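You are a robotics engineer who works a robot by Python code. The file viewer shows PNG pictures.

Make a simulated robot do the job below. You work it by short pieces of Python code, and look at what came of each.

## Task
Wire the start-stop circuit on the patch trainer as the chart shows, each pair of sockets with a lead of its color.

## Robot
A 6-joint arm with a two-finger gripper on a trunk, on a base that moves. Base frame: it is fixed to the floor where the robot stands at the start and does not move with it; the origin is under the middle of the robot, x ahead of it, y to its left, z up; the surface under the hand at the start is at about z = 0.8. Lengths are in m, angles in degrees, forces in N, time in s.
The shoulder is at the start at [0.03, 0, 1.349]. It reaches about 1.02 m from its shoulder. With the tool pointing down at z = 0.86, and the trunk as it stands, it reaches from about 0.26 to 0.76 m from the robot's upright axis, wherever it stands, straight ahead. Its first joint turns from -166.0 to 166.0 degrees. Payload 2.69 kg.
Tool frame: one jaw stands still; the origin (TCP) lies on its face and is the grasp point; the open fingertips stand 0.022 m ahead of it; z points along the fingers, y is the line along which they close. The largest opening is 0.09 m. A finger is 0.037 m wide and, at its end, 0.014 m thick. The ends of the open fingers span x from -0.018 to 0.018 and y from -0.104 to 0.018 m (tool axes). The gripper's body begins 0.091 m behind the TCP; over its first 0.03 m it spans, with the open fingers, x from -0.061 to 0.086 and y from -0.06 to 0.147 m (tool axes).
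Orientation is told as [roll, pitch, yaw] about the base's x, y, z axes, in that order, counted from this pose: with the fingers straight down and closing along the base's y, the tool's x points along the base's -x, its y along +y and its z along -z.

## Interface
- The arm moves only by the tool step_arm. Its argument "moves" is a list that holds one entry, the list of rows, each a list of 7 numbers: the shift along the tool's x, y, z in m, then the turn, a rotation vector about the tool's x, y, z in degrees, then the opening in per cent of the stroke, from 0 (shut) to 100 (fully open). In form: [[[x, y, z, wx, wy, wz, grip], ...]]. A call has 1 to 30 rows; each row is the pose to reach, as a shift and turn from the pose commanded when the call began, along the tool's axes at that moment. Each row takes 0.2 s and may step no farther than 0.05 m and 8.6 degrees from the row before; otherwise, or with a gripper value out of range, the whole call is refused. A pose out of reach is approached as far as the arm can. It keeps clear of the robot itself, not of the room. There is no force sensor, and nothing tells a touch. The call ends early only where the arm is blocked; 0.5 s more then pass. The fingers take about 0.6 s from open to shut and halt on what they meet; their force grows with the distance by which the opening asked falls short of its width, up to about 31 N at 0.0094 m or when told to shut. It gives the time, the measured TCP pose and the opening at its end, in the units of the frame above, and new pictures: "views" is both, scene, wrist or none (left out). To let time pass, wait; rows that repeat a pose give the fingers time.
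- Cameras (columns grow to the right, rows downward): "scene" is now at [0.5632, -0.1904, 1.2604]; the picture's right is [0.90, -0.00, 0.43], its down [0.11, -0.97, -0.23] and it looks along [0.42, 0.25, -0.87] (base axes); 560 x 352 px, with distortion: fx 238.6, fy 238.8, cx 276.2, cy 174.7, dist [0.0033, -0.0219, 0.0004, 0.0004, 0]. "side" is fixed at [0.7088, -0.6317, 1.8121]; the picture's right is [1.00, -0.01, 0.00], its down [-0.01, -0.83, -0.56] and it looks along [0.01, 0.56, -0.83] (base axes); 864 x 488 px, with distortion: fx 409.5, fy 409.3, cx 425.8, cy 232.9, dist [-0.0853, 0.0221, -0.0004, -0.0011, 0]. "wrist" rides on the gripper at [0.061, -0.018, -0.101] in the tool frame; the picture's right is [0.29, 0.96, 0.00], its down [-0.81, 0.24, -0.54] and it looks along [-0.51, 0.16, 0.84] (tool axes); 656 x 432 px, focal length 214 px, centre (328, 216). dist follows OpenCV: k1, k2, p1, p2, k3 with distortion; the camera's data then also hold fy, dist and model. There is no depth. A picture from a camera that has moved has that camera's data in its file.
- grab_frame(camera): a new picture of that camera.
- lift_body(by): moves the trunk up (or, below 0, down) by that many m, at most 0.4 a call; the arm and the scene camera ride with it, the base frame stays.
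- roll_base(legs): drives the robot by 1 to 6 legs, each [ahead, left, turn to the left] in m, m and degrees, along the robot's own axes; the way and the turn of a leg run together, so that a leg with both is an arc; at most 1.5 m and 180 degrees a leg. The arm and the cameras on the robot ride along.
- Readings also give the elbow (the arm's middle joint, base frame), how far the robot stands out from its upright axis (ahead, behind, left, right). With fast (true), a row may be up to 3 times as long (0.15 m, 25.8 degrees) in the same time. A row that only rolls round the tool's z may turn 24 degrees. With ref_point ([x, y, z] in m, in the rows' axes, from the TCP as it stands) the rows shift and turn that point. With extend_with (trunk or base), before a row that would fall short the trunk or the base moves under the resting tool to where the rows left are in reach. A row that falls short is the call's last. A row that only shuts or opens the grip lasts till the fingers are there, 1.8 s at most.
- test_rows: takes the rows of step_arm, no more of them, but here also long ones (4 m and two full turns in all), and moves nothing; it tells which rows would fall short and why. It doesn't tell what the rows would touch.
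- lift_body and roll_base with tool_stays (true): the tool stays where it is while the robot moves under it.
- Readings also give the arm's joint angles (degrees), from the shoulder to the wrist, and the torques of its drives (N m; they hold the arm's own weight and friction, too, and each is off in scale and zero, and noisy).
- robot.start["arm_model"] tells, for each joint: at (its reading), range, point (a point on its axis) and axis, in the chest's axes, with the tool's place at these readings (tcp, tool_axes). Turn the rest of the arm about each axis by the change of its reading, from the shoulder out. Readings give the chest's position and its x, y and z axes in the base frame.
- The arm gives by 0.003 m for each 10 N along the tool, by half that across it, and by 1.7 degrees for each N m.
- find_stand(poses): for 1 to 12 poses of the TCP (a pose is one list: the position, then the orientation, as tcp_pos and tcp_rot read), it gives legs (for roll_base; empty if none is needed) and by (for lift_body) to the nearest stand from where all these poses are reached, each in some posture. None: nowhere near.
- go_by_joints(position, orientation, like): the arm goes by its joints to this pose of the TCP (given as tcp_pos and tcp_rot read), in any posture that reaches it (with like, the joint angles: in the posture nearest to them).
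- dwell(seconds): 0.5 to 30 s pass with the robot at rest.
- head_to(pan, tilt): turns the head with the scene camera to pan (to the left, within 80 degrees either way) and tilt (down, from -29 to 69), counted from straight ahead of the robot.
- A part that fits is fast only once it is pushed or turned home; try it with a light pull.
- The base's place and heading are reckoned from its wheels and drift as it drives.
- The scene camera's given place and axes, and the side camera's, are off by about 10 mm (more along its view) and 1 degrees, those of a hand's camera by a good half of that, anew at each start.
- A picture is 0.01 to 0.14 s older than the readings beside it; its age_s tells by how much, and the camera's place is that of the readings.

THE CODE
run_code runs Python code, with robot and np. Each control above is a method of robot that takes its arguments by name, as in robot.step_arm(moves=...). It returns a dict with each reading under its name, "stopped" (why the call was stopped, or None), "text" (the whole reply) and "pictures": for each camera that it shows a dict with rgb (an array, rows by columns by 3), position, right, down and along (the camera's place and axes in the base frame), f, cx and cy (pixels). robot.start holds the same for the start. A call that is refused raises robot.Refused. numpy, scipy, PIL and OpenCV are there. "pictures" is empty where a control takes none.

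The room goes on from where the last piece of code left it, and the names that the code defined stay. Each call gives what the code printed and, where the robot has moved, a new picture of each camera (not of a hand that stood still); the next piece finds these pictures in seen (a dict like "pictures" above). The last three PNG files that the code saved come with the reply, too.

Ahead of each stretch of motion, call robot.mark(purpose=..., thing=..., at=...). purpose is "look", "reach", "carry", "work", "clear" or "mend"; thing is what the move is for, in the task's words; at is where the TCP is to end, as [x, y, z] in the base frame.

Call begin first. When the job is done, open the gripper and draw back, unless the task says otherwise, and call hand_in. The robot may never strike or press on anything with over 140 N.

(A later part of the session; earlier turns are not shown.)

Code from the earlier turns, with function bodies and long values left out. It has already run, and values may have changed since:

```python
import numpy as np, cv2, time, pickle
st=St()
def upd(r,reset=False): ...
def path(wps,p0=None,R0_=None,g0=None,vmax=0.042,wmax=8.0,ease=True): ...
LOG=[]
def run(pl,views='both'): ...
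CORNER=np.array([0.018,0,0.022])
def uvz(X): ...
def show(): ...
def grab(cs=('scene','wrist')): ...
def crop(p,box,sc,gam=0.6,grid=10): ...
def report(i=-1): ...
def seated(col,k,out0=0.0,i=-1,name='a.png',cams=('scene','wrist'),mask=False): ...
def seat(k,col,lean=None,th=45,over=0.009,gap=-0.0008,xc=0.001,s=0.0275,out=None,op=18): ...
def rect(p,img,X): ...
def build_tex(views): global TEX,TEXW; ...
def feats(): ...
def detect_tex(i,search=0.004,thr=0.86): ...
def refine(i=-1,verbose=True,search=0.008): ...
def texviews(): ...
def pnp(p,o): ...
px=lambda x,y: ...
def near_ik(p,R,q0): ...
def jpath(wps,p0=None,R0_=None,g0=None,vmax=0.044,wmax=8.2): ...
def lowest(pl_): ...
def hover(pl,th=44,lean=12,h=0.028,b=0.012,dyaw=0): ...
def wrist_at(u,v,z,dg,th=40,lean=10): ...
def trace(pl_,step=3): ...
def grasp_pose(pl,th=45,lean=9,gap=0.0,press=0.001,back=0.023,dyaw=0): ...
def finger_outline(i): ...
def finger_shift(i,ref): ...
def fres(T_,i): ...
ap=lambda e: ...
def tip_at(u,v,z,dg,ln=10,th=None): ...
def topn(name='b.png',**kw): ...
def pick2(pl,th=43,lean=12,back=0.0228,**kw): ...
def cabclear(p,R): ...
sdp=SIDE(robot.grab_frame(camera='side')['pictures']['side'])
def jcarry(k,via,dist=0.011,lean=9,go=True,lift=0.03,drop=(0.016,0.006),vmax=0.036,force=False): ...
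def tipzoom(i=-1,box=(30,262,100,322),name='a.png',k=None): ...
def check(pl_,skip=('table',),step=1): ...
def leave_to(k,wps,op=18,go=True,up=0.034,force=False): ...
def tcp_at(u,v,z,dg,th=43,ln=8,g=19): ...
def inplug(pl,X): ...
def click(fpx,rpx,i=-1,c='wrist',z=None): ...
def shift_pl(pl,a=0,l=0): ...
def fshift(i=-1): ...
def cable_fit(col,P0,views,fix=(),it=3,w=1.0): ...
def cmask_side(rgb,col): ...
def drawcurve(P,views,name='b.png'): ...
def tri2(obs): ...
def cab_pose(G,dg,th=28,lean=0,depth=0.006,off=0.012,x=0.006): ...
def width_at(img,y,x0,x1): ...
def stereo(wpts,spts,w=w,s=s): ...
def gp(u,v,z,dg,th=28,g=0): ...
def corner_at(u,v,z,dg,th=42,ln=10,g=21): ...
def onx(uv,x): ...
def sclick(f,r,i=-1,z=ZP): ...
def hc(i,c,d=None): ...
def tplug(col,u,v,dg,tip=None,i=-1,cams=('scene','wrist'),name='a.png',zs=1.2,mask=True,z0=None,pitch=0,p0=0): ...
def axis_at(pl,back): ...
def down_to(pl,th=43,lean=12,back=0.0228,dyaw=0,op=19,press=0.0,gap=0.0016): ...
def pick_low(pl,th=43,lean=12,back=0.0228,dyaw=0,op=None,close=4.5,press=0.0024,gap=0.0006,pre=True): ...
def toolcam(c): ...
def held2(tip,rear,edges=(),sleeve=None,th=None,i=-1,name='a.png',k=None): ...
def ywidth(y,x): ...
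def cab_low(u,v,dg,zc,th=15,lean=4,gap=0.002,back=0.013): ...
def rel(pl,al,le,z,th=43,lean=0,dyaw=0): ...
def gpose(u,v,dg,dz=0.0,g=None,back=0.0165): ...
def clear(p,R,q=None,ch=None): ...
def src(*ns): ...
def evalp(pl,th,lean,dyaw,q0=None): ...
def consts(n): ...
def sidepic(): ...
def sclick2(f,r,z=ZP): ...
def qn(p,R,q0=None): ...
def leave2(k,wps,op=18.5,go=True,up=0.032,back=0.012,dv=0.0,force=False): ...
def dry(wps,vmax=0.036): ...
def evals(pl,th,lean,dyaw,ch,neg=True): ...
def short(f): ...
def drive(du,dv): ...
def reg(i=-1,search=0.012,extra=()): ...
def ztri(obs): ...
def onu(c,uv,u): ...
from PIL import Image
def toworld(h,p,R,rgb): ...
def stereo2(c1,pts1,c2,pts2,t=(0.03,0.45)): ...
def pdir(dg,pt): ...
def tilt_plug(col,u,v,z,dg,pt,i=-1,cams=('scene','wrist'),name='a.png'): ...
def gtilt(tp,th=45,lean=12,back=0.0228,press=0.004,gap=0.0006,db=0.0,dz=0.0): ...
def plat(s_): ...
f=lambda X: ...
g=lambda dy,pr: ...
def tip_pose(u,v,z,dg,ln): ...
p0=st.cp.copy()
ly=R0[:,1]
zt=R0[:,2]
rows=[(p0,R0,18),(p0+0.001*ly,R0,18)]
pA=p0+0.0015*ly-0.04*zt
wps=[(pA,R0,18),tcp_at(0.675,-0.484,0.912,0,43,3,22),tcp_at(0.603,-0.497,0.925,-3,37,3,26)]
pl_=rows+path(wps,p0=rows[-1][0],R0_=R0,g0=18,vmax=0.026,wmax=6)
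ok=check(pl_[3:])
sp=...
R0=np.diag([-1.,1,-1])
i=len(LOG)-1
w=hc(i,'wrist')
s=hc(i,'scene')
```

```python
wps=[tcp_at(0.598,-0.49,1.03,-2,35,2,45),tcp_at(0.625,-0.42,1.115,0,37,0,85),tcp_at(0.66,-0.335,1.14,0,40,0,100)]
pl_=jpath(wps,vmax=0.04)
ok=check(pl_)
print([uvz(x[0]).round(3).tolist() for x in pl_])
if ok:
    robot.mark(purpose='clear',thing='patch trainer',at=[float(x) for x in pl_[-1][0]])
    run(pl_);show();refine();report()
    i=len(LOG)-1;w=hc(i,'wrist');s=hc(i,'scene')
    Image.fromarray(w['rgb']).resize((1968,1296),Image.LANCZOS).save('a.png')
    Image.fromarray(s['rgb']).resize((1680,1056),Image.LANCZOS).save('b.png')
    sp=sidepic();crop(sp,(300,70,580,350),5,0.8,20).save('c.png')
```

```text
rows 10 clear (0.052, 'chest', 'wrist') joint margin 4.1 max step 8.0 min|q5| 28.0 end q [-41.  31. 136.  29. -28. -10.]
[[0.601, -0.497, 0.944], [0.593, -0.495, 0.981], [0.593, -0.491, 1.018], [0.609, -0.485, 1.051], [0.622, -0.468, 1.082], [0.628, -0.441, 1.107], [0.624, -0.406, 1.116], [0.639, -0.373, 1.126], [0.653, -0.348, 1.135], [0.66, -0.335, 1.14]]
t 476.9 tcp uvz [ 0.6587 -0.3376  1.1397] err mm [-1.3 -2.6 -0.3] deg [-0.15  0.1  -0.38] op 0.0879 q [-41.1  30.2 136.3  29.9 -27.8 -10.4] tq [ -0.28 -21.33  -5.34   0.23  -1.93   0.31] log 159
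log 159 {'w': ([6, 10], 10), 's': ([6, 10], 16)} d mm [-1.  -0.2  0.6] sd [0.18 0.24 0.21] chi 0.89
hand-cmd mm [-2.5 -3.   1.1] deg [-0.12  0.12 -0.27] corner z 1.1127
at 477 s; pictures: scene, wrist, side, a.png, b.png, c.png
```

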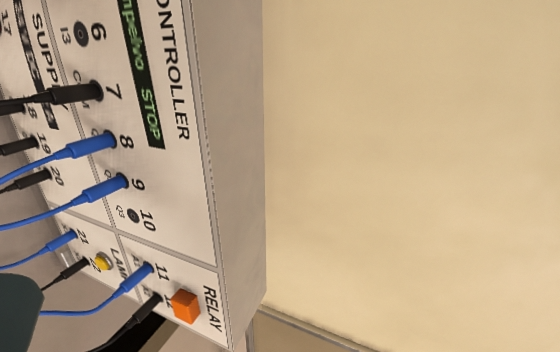

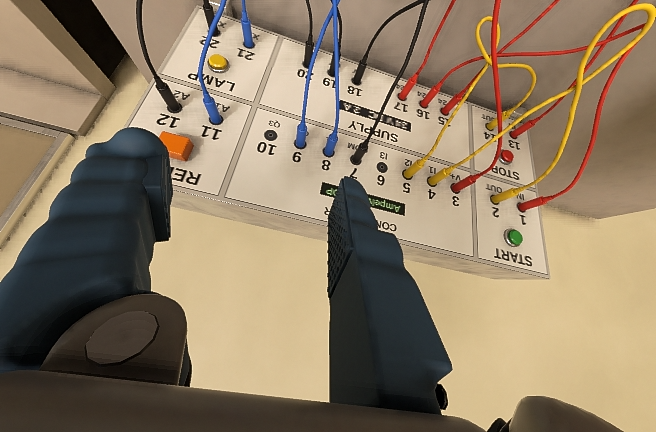

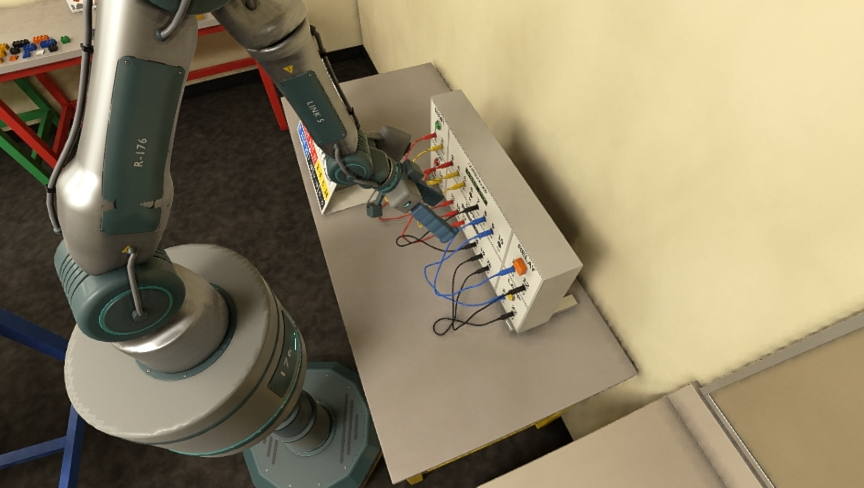

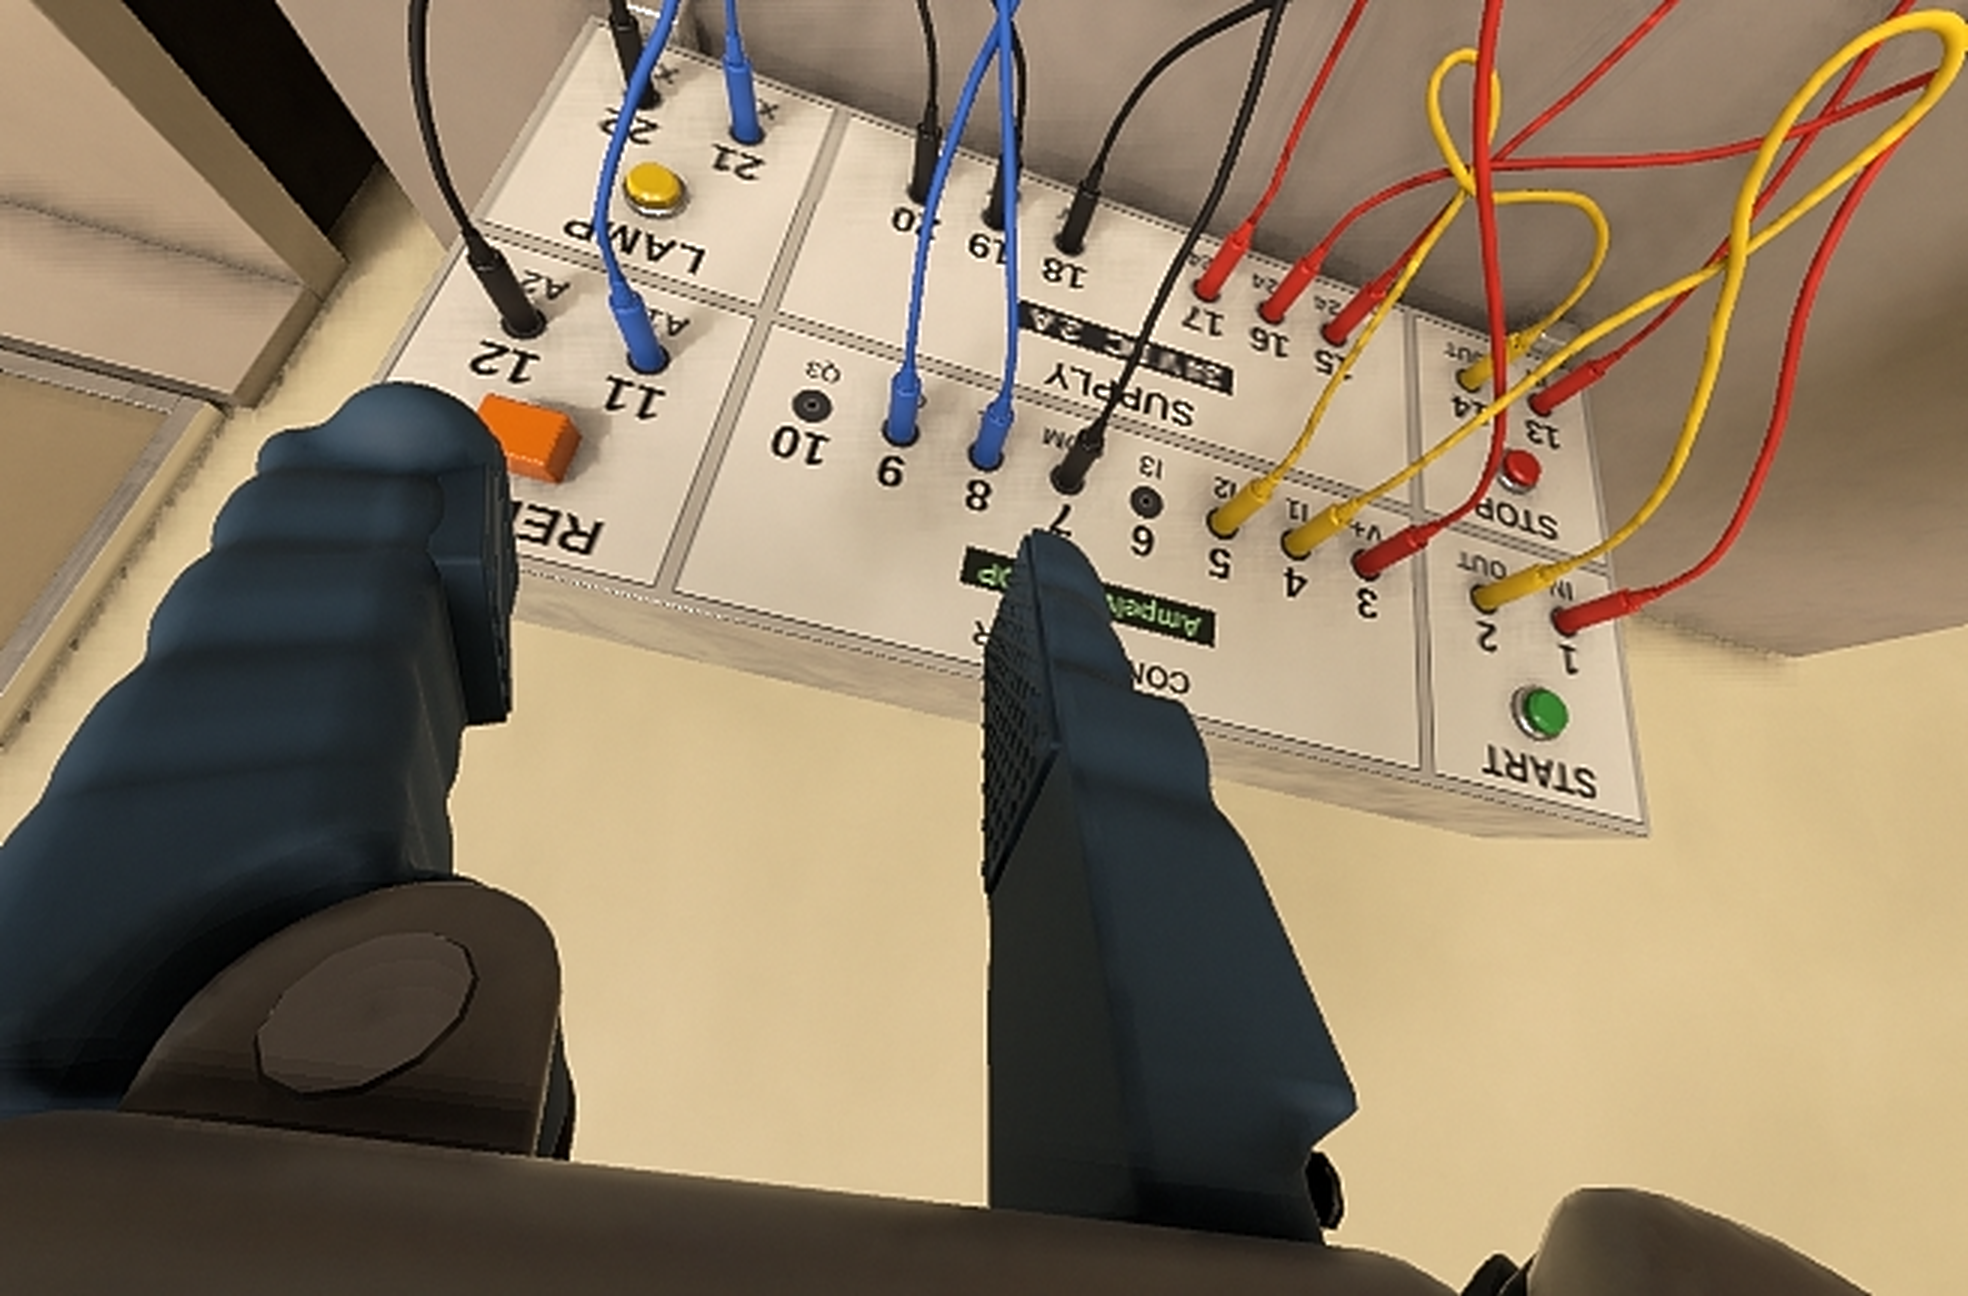

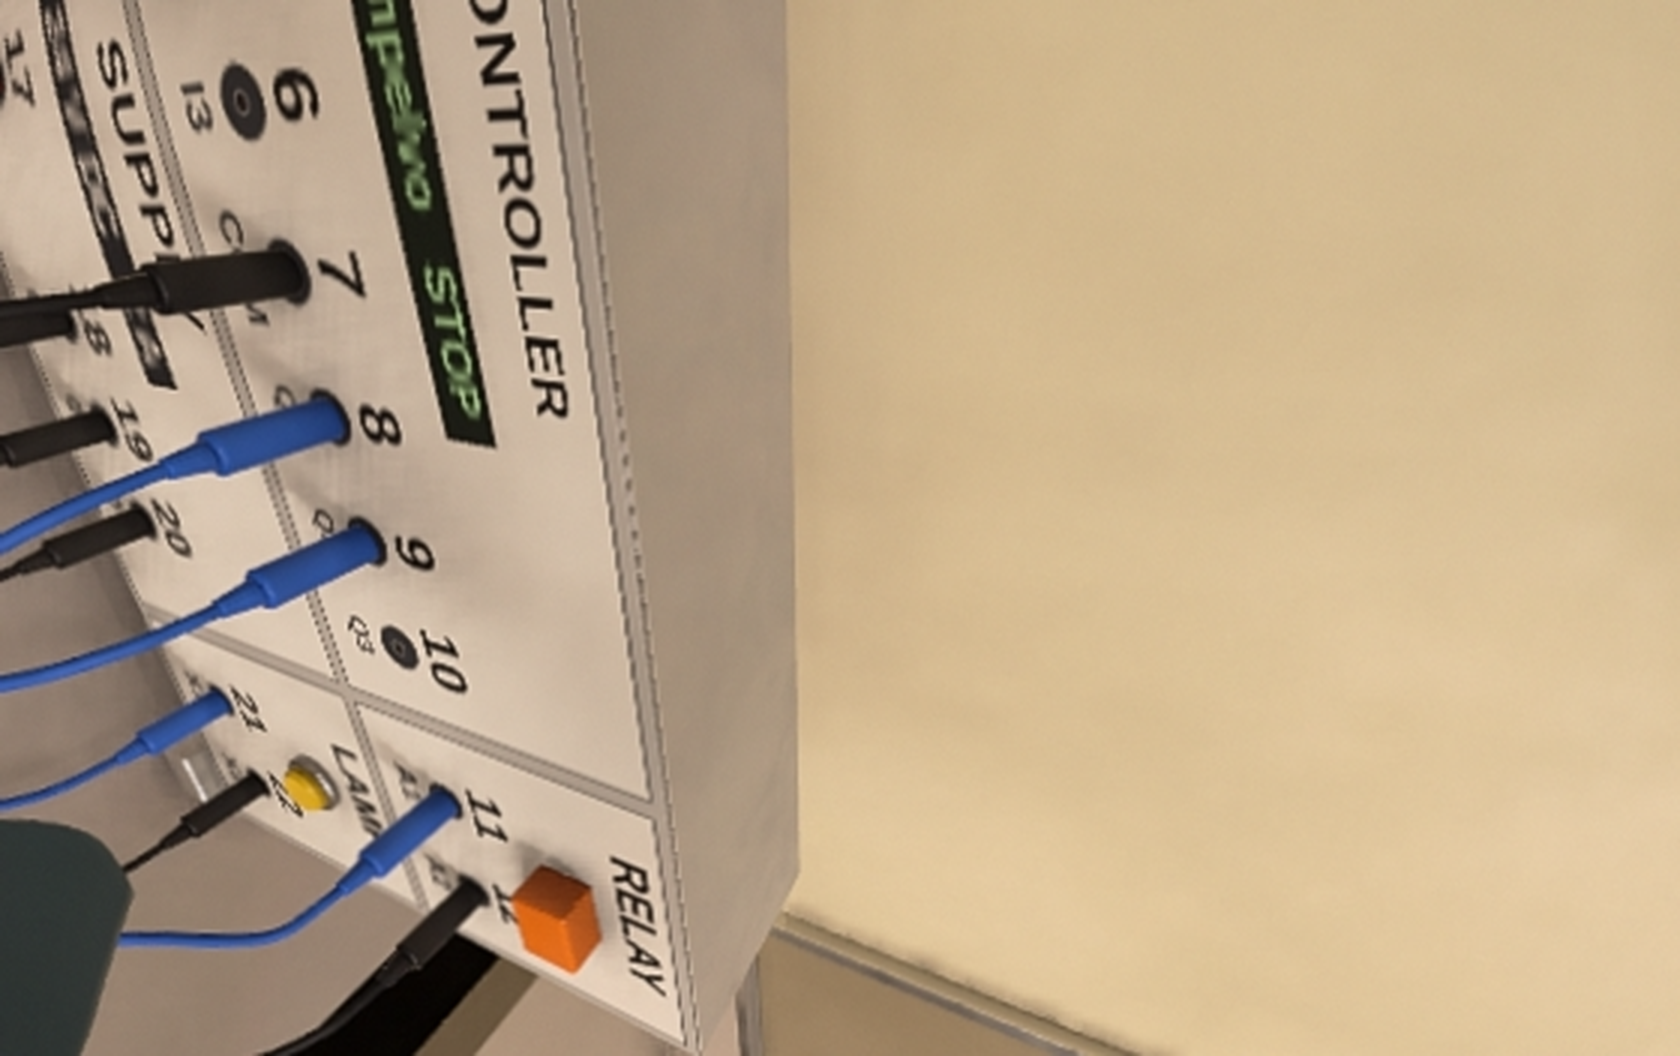

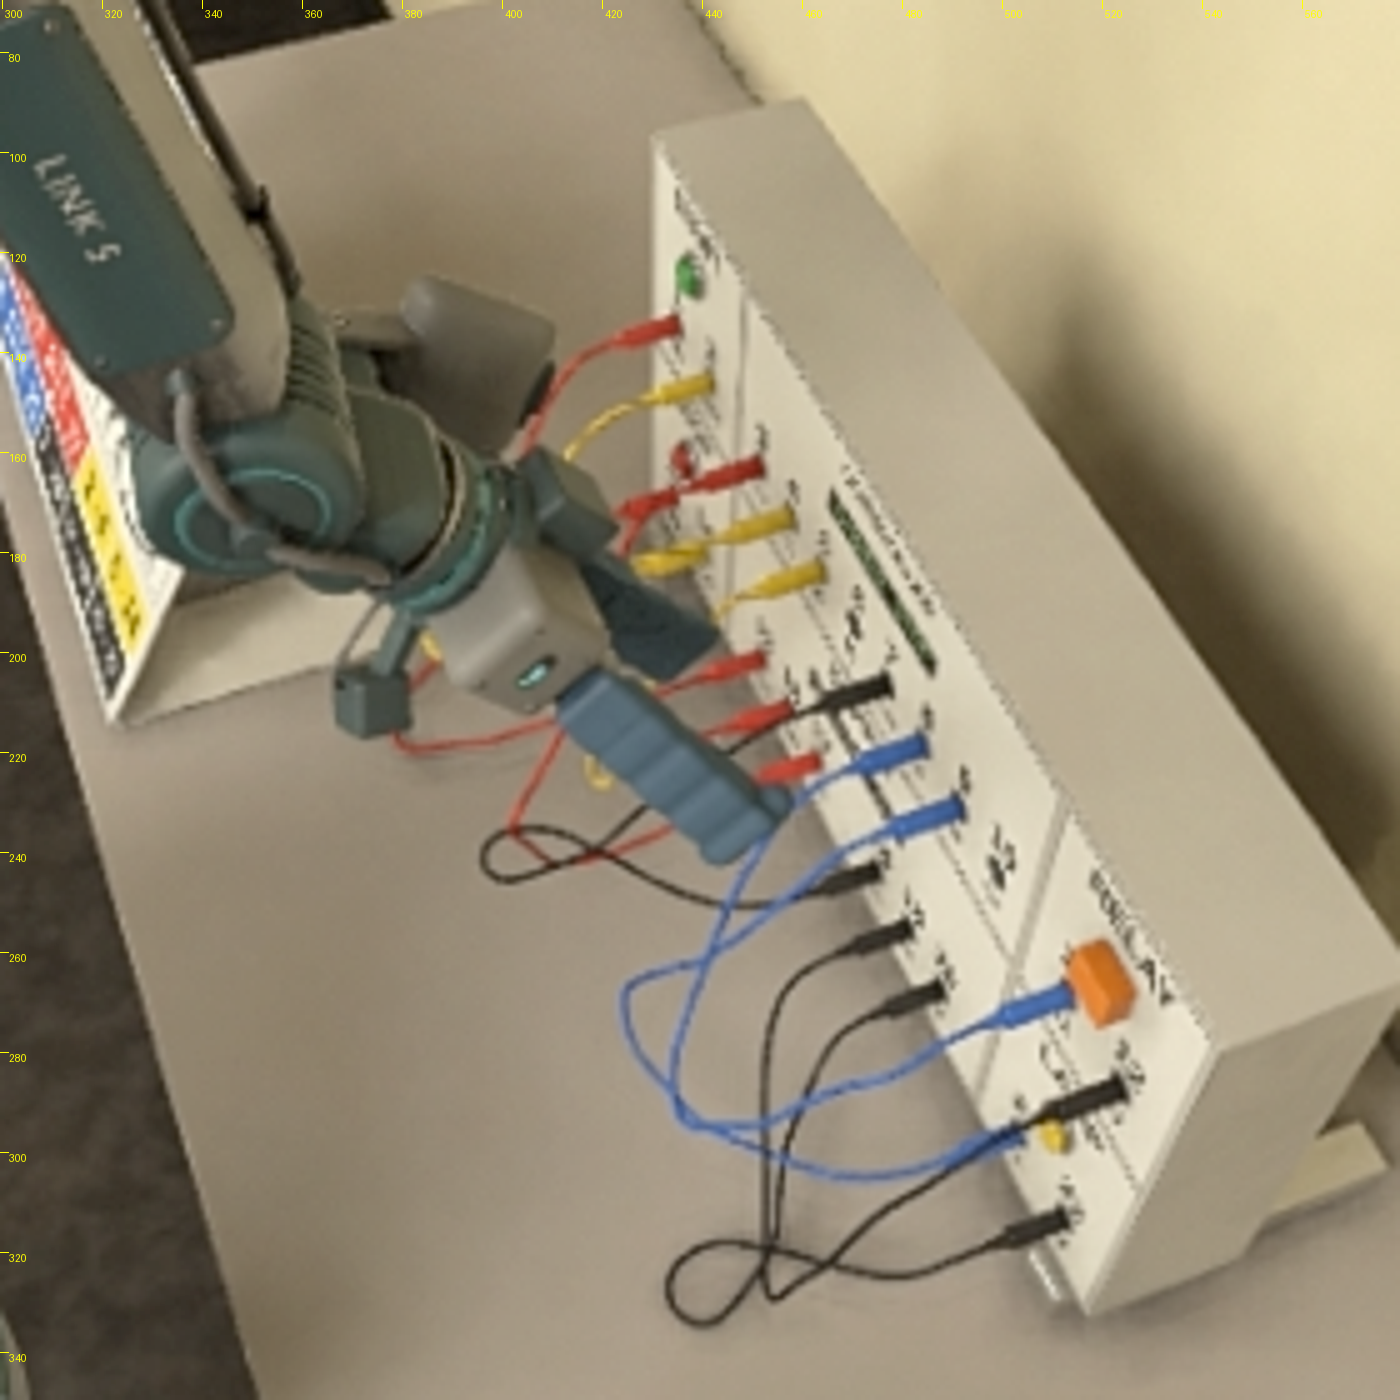

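```python
import io,contextlib
COL={**{k:'r' for k in (1,16,13,15,3,17)},**{k:'y' for k in (2,4,5,14)},**{k:'b' for k in (8,11,9,21)},**{k:'k' for k in (7,18,12,19,20,22)}}
for k in sorted(COL):
    buf=io.StringIO()
    try:
        with contextlib.redirect_stdout(buf): seated(COL[k],k,name=None,cams=('scene','wrist') if k in (7,8,9,11,12,19,20,21,22) else ('wrist',))
        print(buf.getvalue().strip().replace('\n',' | '))
    except Exception as e: print(k,'err',e)
for j in (146,):
    seated('b',9,i=j,name=None,cams=('scene',))
A_=crop(s,(30,70,150,220),7,0.7,20);B_=crop(w,(380,70,560,220),6,0.7,20)
Wm=Image.new('RGB',(A_.width+B_.width,max(A_.height,B_.height)));Wm.paste(A_,(0,0));Wm.paste(B_,(A_.width,0));Wm.save('a.png')
ims=[Image.fromarray(robot.start['pictures'][c]['rgb']) for c in ('scene','wrist')]
Wm=Image.new('RGB',(1216,432));Wm.paste(ims[0],(0,0));Wm.paste(ims[1],(560,0));Wm.resize((1824,648),Image.LANCZOS).save('b.png')
s0=robot.start['pictures']['side']['rgb']
Wm=Image.new('RGB',(1728,488));Wm.paste(Image.fromarray(s0),(0,0));Wm.paste(Image.fromarray(sp['rgb']),(864,0));Wm.save('c.png')
```

```text
edges {'wrist': 76} median px 0.15 sd [0.5 2.2 3.8 0.3 0.2] | socket 1 gap mm -0.8 pitch,yaw [ 4.  -1.9] off [-0.1 -0.3]
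edges {'wrist': 74} median px 0.19 sd [0.5 2.1 3.2 0.3 0.3] | socket 2 gap mm -1.2 pitch,yaw [ 3.2 -0.7] off [-0.1 -0.3]
edges {'wrist': 66} median px 0.14 sd [0.5 3.2 3.7 0.3 0.3] | socket 3 gap mm -1.9 pitch,yaw [ 5.1 -2.5] off [-0.1 -0.2]
edges {'wrist': 72} median px 0.2 sd [0.7 2.6 2.6 0.3 0.3] | socket 4 gap mm 2.3 pitch,yaw [0.4 1.5] off [-0.1 -0.3]
edges {'wrist': 73} median px 0.2 sd [0.8 2.8 2.1 0.3 0.3] | socket 5 gap mm 3.2 pitch,yaw [-1.3  3.1] off [-0.1 -0.2]
edges {'scene': 63, 'wrist': 57} median px 0.17 sd [0.2 1.1 0.3 0.1 0.3] | socket 7 gap mm -2.1 pitch,yaw [3.6 0. ] off [-0.2  0.5]
edges {'scene': 75, 'wrist': 61} median px 0.1 sd [0.2 1.1 0.4 0.1 0.3] | socket 8 gap mm -1.7 pitch,yaw [2.6 1.5] off [-0.1  0.6]
edges {'scene': 71, 'wrist': 60} median px 0.18 sd [0.2 1.1 0.5 0.2 0.3] | socket 9 gap mm -1.5 pitch,yaw [3.4 1.3] off [0.1 0.9]
edges {'scene': 73, 'wrist': 63} median px 0.13 sd [0.3 1.1 1.  0.3 0.3] | socket 11 gap mm -0.7 pitch,yaw [1.1 0.8] off [0.7 1. ]
edges {'scene': 66, 'wrist': 64} median px 0.18 sd [0.3 1.8 1.7 0.3 0.3] | socket 12 gap mm -1.4 pitch,yaw [4.9 2.7] off [0.2 0.7]
edges {'wrist': 73} median px 0.13 sd [0.6 3.  3.1 0.6 0.6] | socket 13 gap mm -0.5 pitch,yaw [ 2.9 -1. ] off [-0.5 -0.7]
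edges {'wrist': 60} median px 0.22 sd [0.7 2.9 2.7 0.4 0.5] | socket 14 gap mm 1.3 pitch,yaw [0.4 0.6] off [-0.4 -0.4]
edges {'wrist': 73} median px 0.19 sd [0.5 4.3 2.6 0.3 0.3] | socket 15 gap mm -0.8 pitch,yaw [ 4.3 -0.6] off [-0.3 -0.2]
edges {'wrist': 73} median px 0.18 sd [0.5 3.7 1.9 0.2 0.3] | socket 16 gap mm -0.5 pitch,yaw [2.  0.2] off [-0.2 -0.1]
edges {'wrist': 72} median px 0.11 sd [0.5 3.9 1.6 0.3 0.3] | socket 17 gap mm -0.8 pitch,yaw [ 1.9 -0.6] off [-0.5 -0.1]
edges {'wrist': 65} median px 0.18 sd [0.6 5.8 1.  0.2 0.3] | socket 18 gap mm -1.5 pitch,yaw [ 4.7 -0.2] off [-0.2 -0. ]
edges {'scene': 70, 'wrist': 53} median px 0.17 sd [0.2 1.9 0.5 0.1 0.4] | socket 19 gap mm -1.6 pitch,yaw [2.5 1.1] off [-0.2 -0.4]
edges {'scene': 75, 'wrist': 63} median px 0.11 sd [0.2 1.8 0.6 0.2 0.3] | socket 20 gap mm -1.6 pitch,yaw [3.2 1.7] off [-0.6 -0.2]
edges {'scene': 79, 'wrist': 70} median px 0.1 sd [0.2 1.8 1.  0.2 0.3] | socket 21 gap mm -0.9 pitch,yaw [1.5 1.3] off [-0.2  0.2]
edges {'scene': 76, 'wrist': 64} median px 0.12 sd [0.3 1.9 1.3 0.2 0.2] | socket 22 gap mm -1.1 pitch,yaw [2.5 1.3] off [0.2 0.1]
  edges {'scene': 29} median px 0.15 sd [0.3 2.5 2.7 0.3 0.3]
socket 9 gap mm -1.3 pitch,yaw [3.5 3.5] off [-0.2  0.4]
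at 477 s; pictures: a.png, b.png, c.png
```

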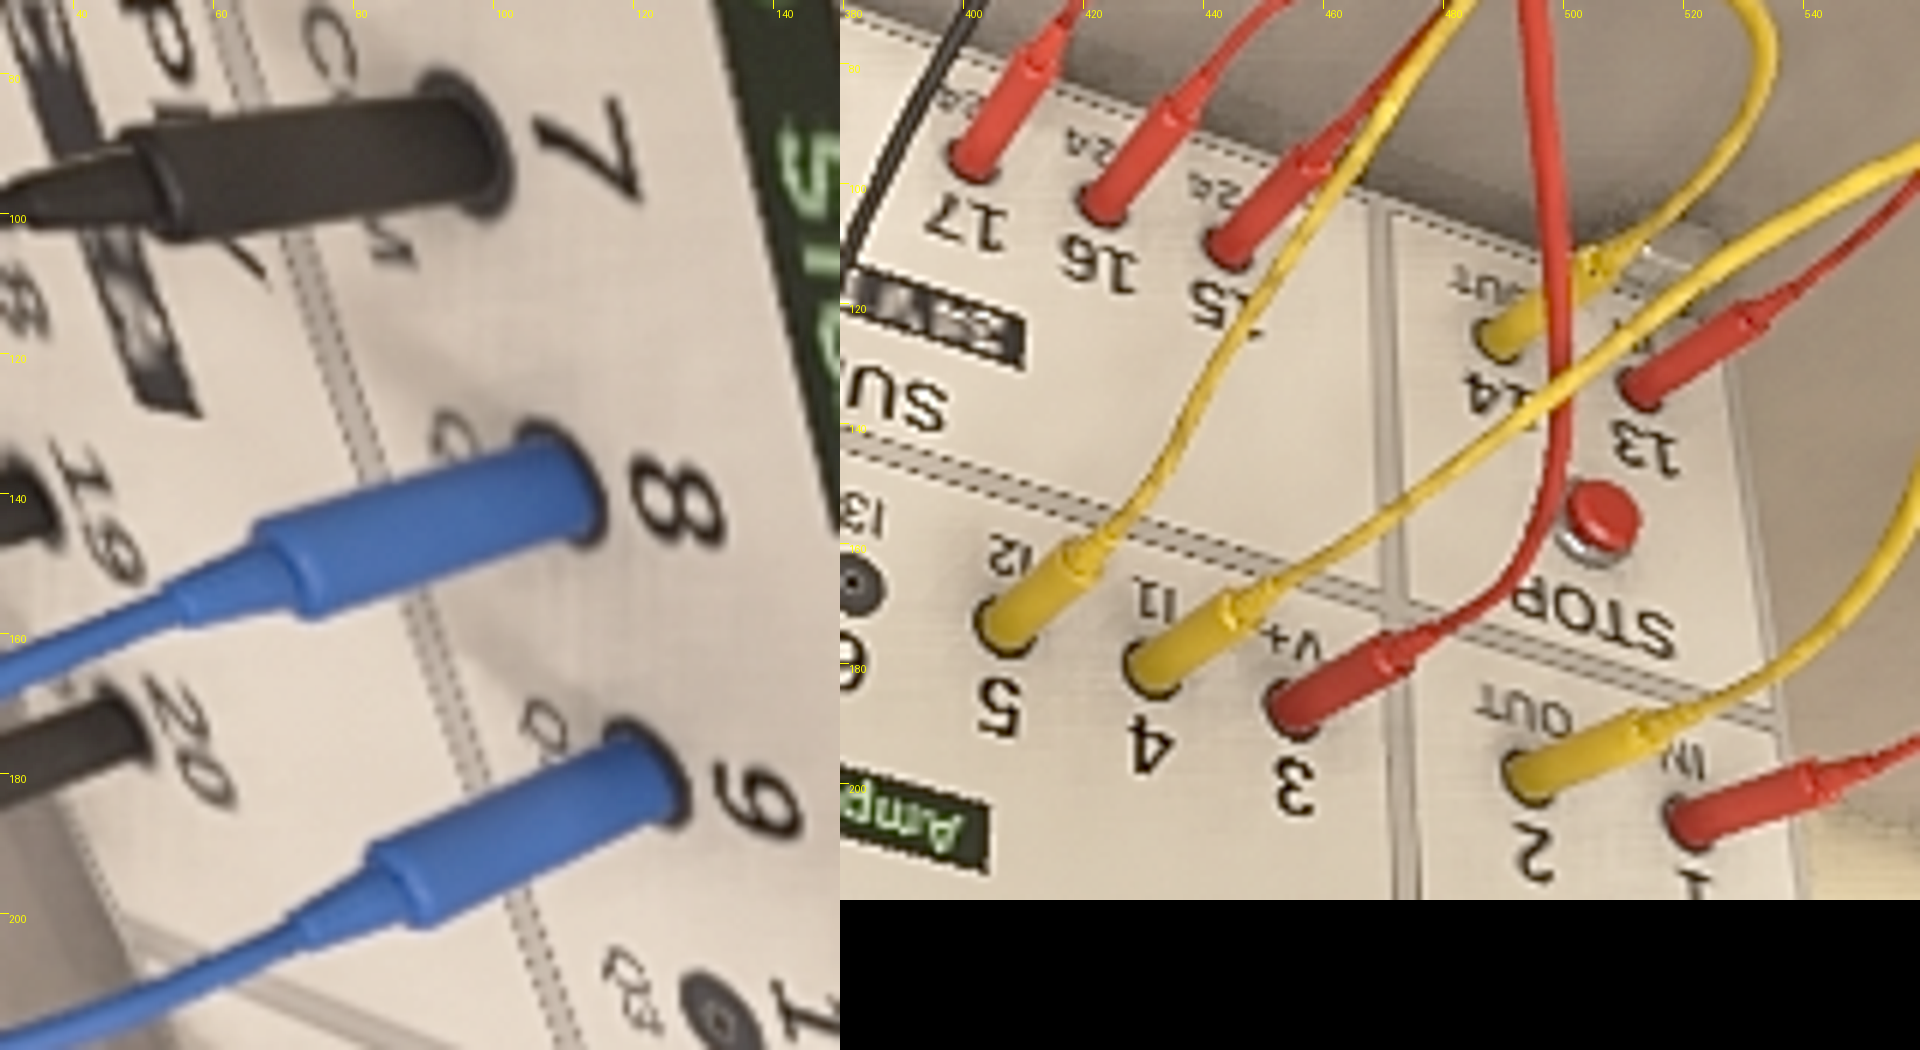

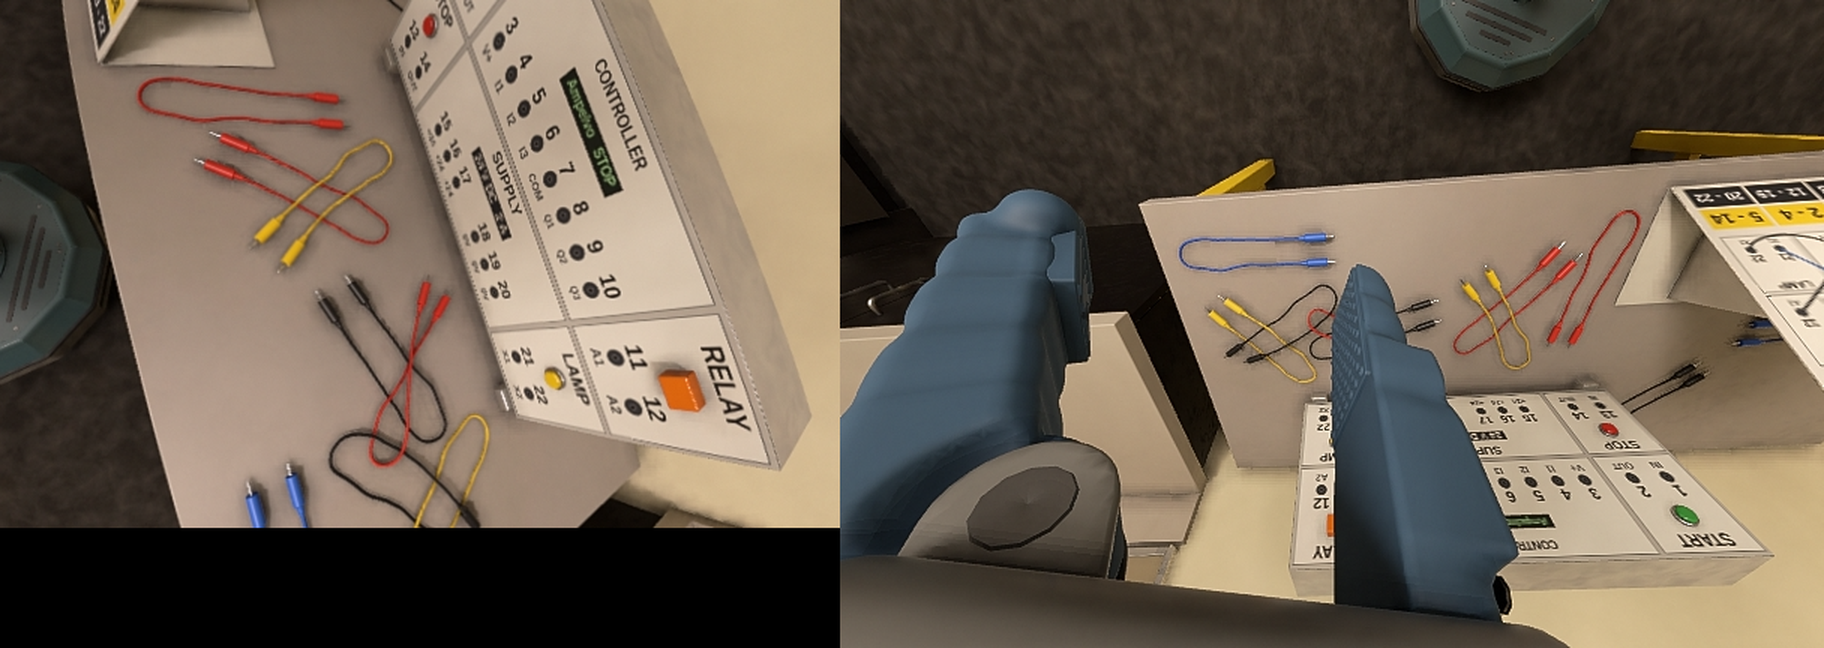

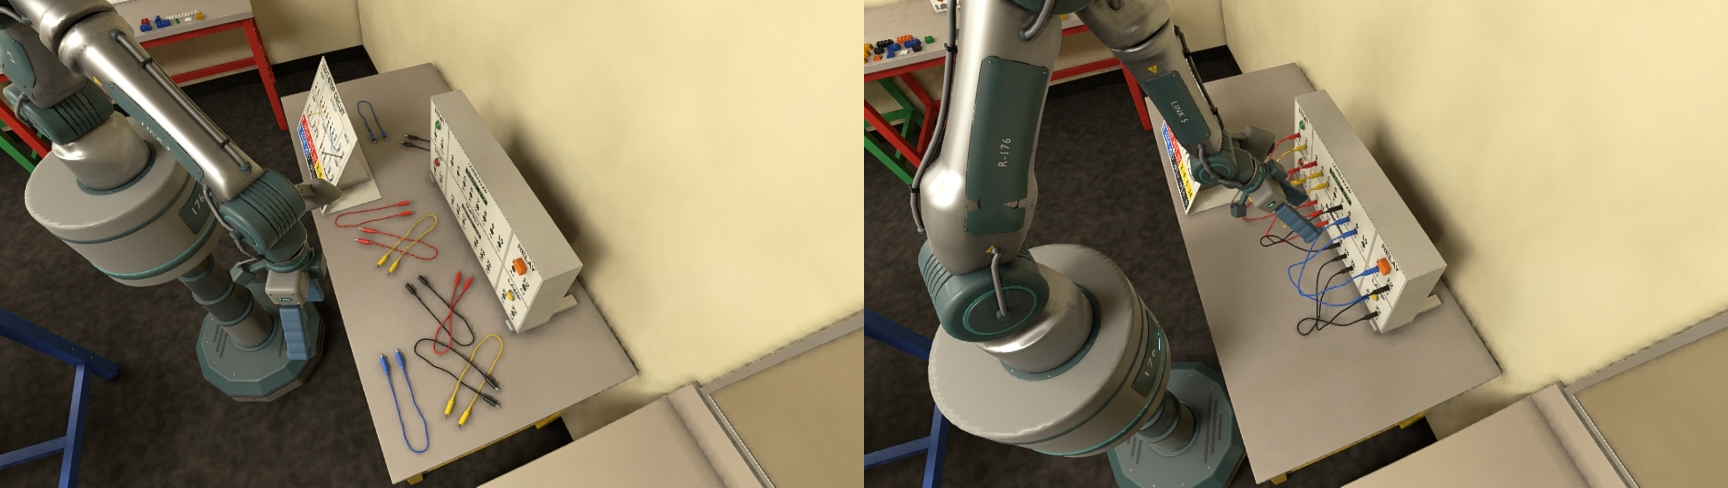

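```python
for j,cams,ks in [(145,('wrist',),(5,)),(145,('scene',),(2,3,4,14,13)),(147,('wrist',),(5,4,14,17,16)),(148,('wrist',),(5,4,14,17,16))]:
    for k in ks:
        buf=io.StringIO()
        try:
            with contextlib.redirect_stdout(buf): seated(COL[k],k,i=j,name=None,cams=cams)
            print(j,buf.getvalue().strip().replace('\n',' | '))
        except Exception as e: print(j,k,'err',e)
A_=crop(hc(145,'wrist'),(70,205,170,265),9,0.7,20);B_=crop(hc(145,'scene'),(195,195,335,352),6,0.7,20);C_=crop(hc(148,'wrist'),(435,215,575,285),6,0.7,20)
Wm=Image.new('RGB',(A_.width+B_.width,max(A_.height+C_.height,B_.height)));Wm.paste(A_,(0,0));Wm.paste(C_,(0,A_.height));Wm.paste(B_,(A_.width,0));Wm.save('a.png')
# side camera: plug rear ends against the first picture after they were seated
Wm=Image.new('RGB',(1680,980))
for n,d_ in enumerate([sdp,sp]): Wm.paste(crop(d_,(410,120,480,200),12,0.8,10),(840*n,0))
Wm.save('b.png')
```

```text
145 edges {'wrist': 77} median px 0.17 sd [0.5 0.4 3.5 0.3 0.1] | socket 5 gap mm 0.2 pitch,yaw [0.1 3. ] off [ 0.1 -0. ]
145 edges {'scene': 72} median px 0.19 sd [0.7 1.5 3.6 0.4 0.3] | socket 2 gap mm 1.7 pitch,yaw [ 1.9 -0.9] off [0.3 1.4]
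145 edges {'scene': 73} median px 0.2 sd [2.1 1.2 2.  1.1 0.7] | socket 3 gap mm 0.9 pitch,yaw [0.8 3.3] off [1.2 1.1]
145 edges {'scene': 74} median px 0.2 sd [1.2 0.9 1.2 0.5 0.4] | socket 4 gap mm -1.3 pitch,yaw [0.2 2. ] off [2.2 0.2]
145 edges {'scene': 71} median px 0.29 sd [0.9 2.8 2.9 0.7 0.6] | socket 14 gap mm -1.2 pitch,yaw [-0.5  0.9] off [2.  0.5]
145 edges {'scene': 38} median px 0.35 sd [0.6 3.  3.6 0.3 0.4] | socket 13 gap mm -0.5 pitch,yaw [-4.9 -0.5] off [-0.1 -0.3]
147 edges {'wrist': 75} median px 0.14 sd [0.4 0.7 1.5 0.3 0.1] | socket 5 gap mm 1.1 pitch,yaw [-1.3  4.8] off [ 0.1 -0.3]
147 edges {'wrist': 77} median px 0.19 sd [0.4 0.7 2.1 0.4 0.1] | socket 4 gap mm 0.8 pitch,yaw [-0.3  4.1] off [ 0.2 -0.2]
147 edges {'wrist': 74} median px 0.13 sd [0.4 2.1 3.1 0.3 0.2] | socket 14 gap mm -0.3 pitch,yaw [ 1.6 -0.9] off [-0.  -0.1]
147 edges {'wrist': 75} median px 0.08 sd [0.4 4.  2.5 0.2 0.3] | socket 17 gap mm -2.5 pitch,yaw [ 7.8 -5. ] off [-0.2 -0.1]
147 edges {'wrist': 60} median px 0.23 sd [0.7 3.2 2.6 0.3 0.4] | socket 16 gap mm 0.0 pitch,yaw [-3.5  5.2] off [0.1 0.4]
148 edges {'wrist': 76} median px 0.12 sd [0.5 0.4 1.1 0.3 0.1] | socket 5 gap mm 1.2 pitch,yaw [-0.9  4.6] off [ 0.1 -0.3]
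148 edges {'wrist': 71} median px 0.2 sd [0.4 0.5 1.9 0.3 0.1] | socket 4 gap mm 0.7 pitch,yaw [-0.5  3. ] off [ 0.1 -0.3]
148 edges {'wrist': 76} median px 0.14 sd [0.4 1.9 3.  0.3 0.2] | socket 14 gap mm -0.2 pitch,yaw [ 1.1 -0.4] off [ 0.  -0.1]
148 edges {'wrist': 76} median px 0.1 sd [0.4 1.8 1.2 0.2 0.3] | socket 17 gap mm 0.8 pitch,yaw [-2.5  1.7] off [ 0.  -0.2]
148 edges {'wrist': 48} median px 0.12 sd [0.4 2.6 2.2 0.2 0.3] | socket 16 gap mm 0.9 pitch,yaw [-2.   1.4] off [-0.1  0. ]
at 477 s; pictures: a.png, b.png
```

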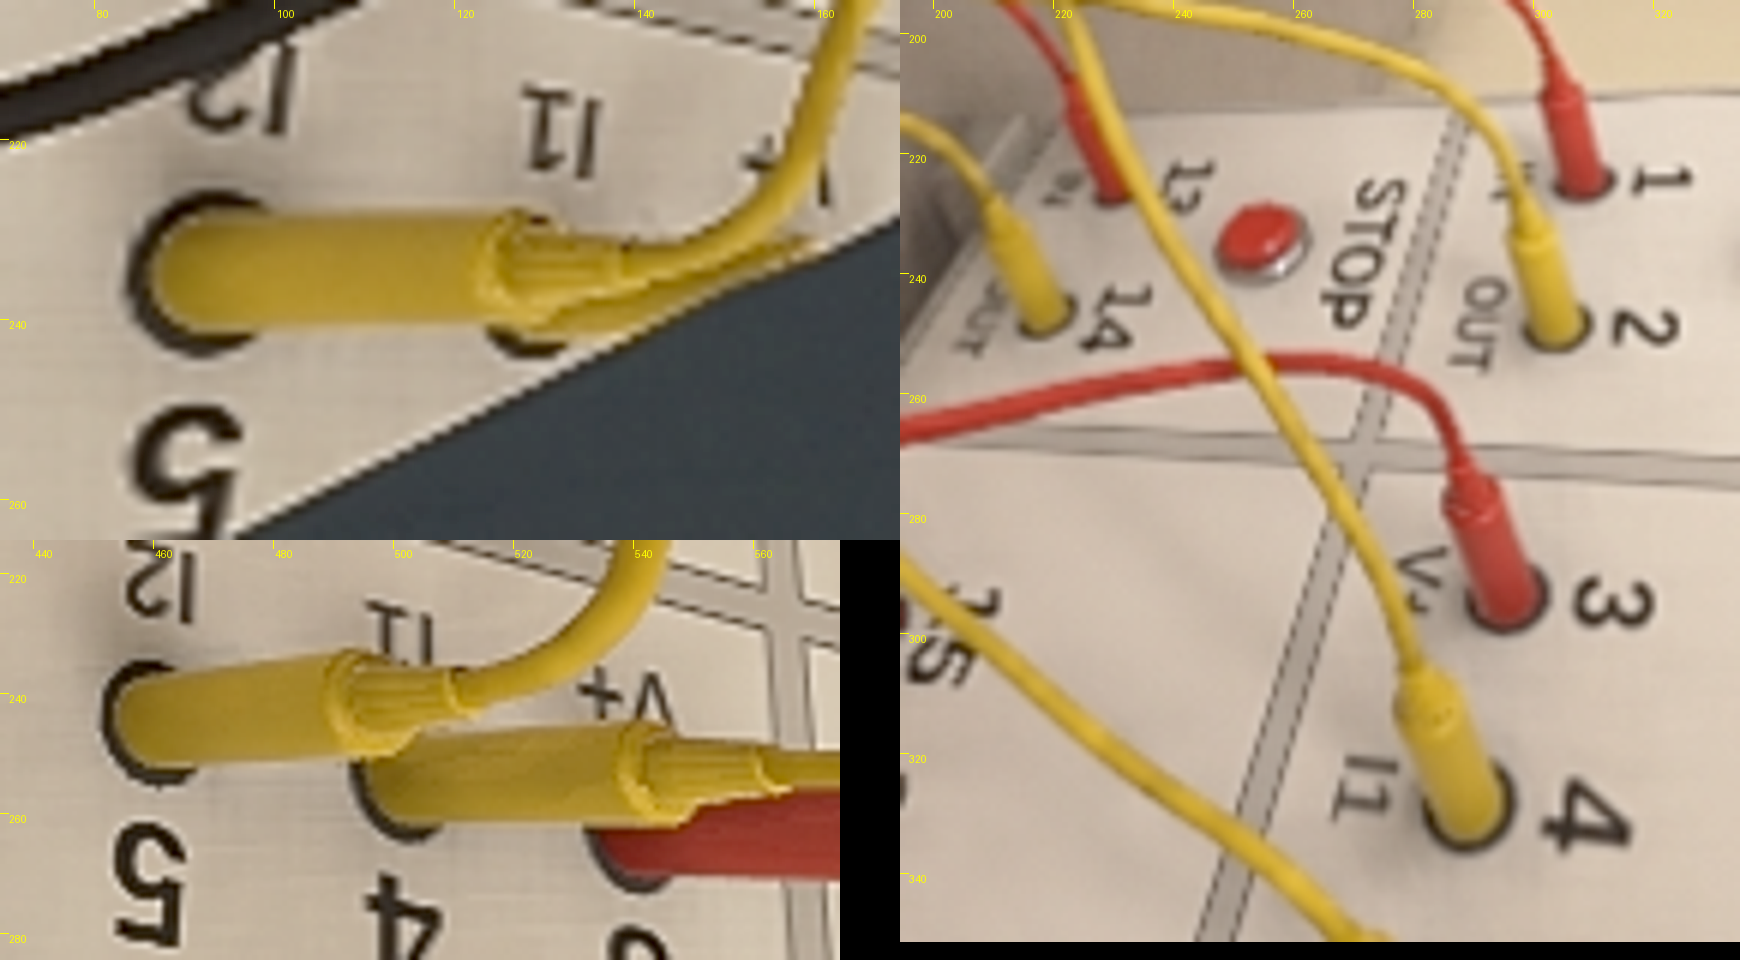

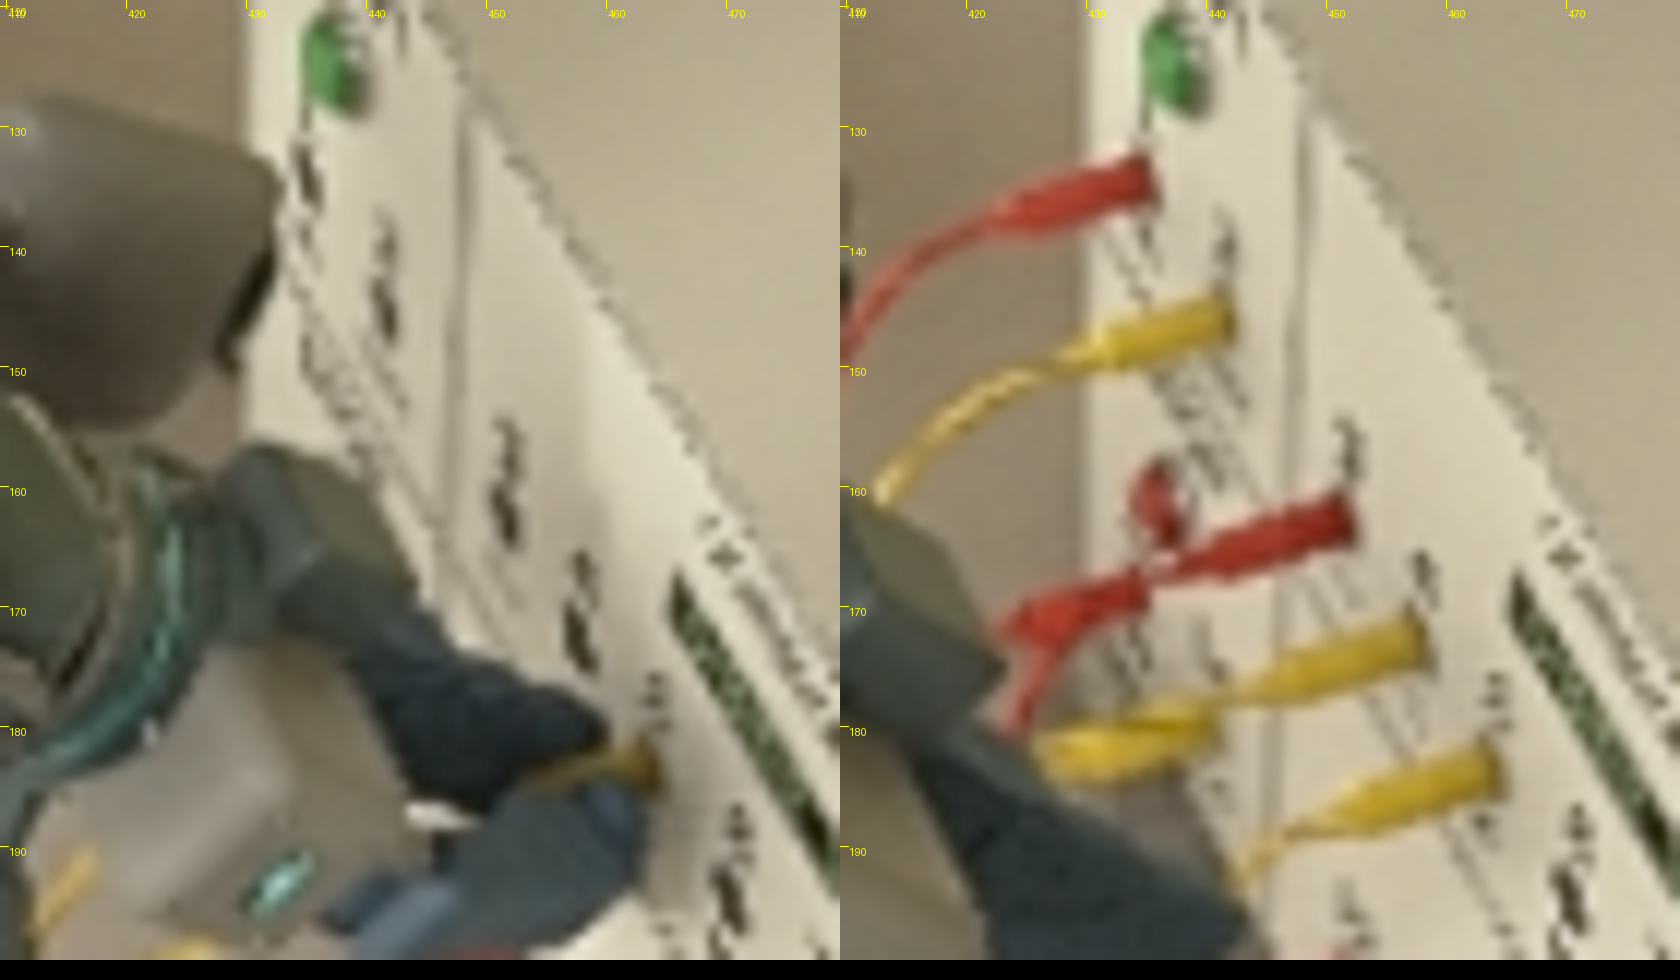

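Request:
hand_in()

```text
Handed in.
```

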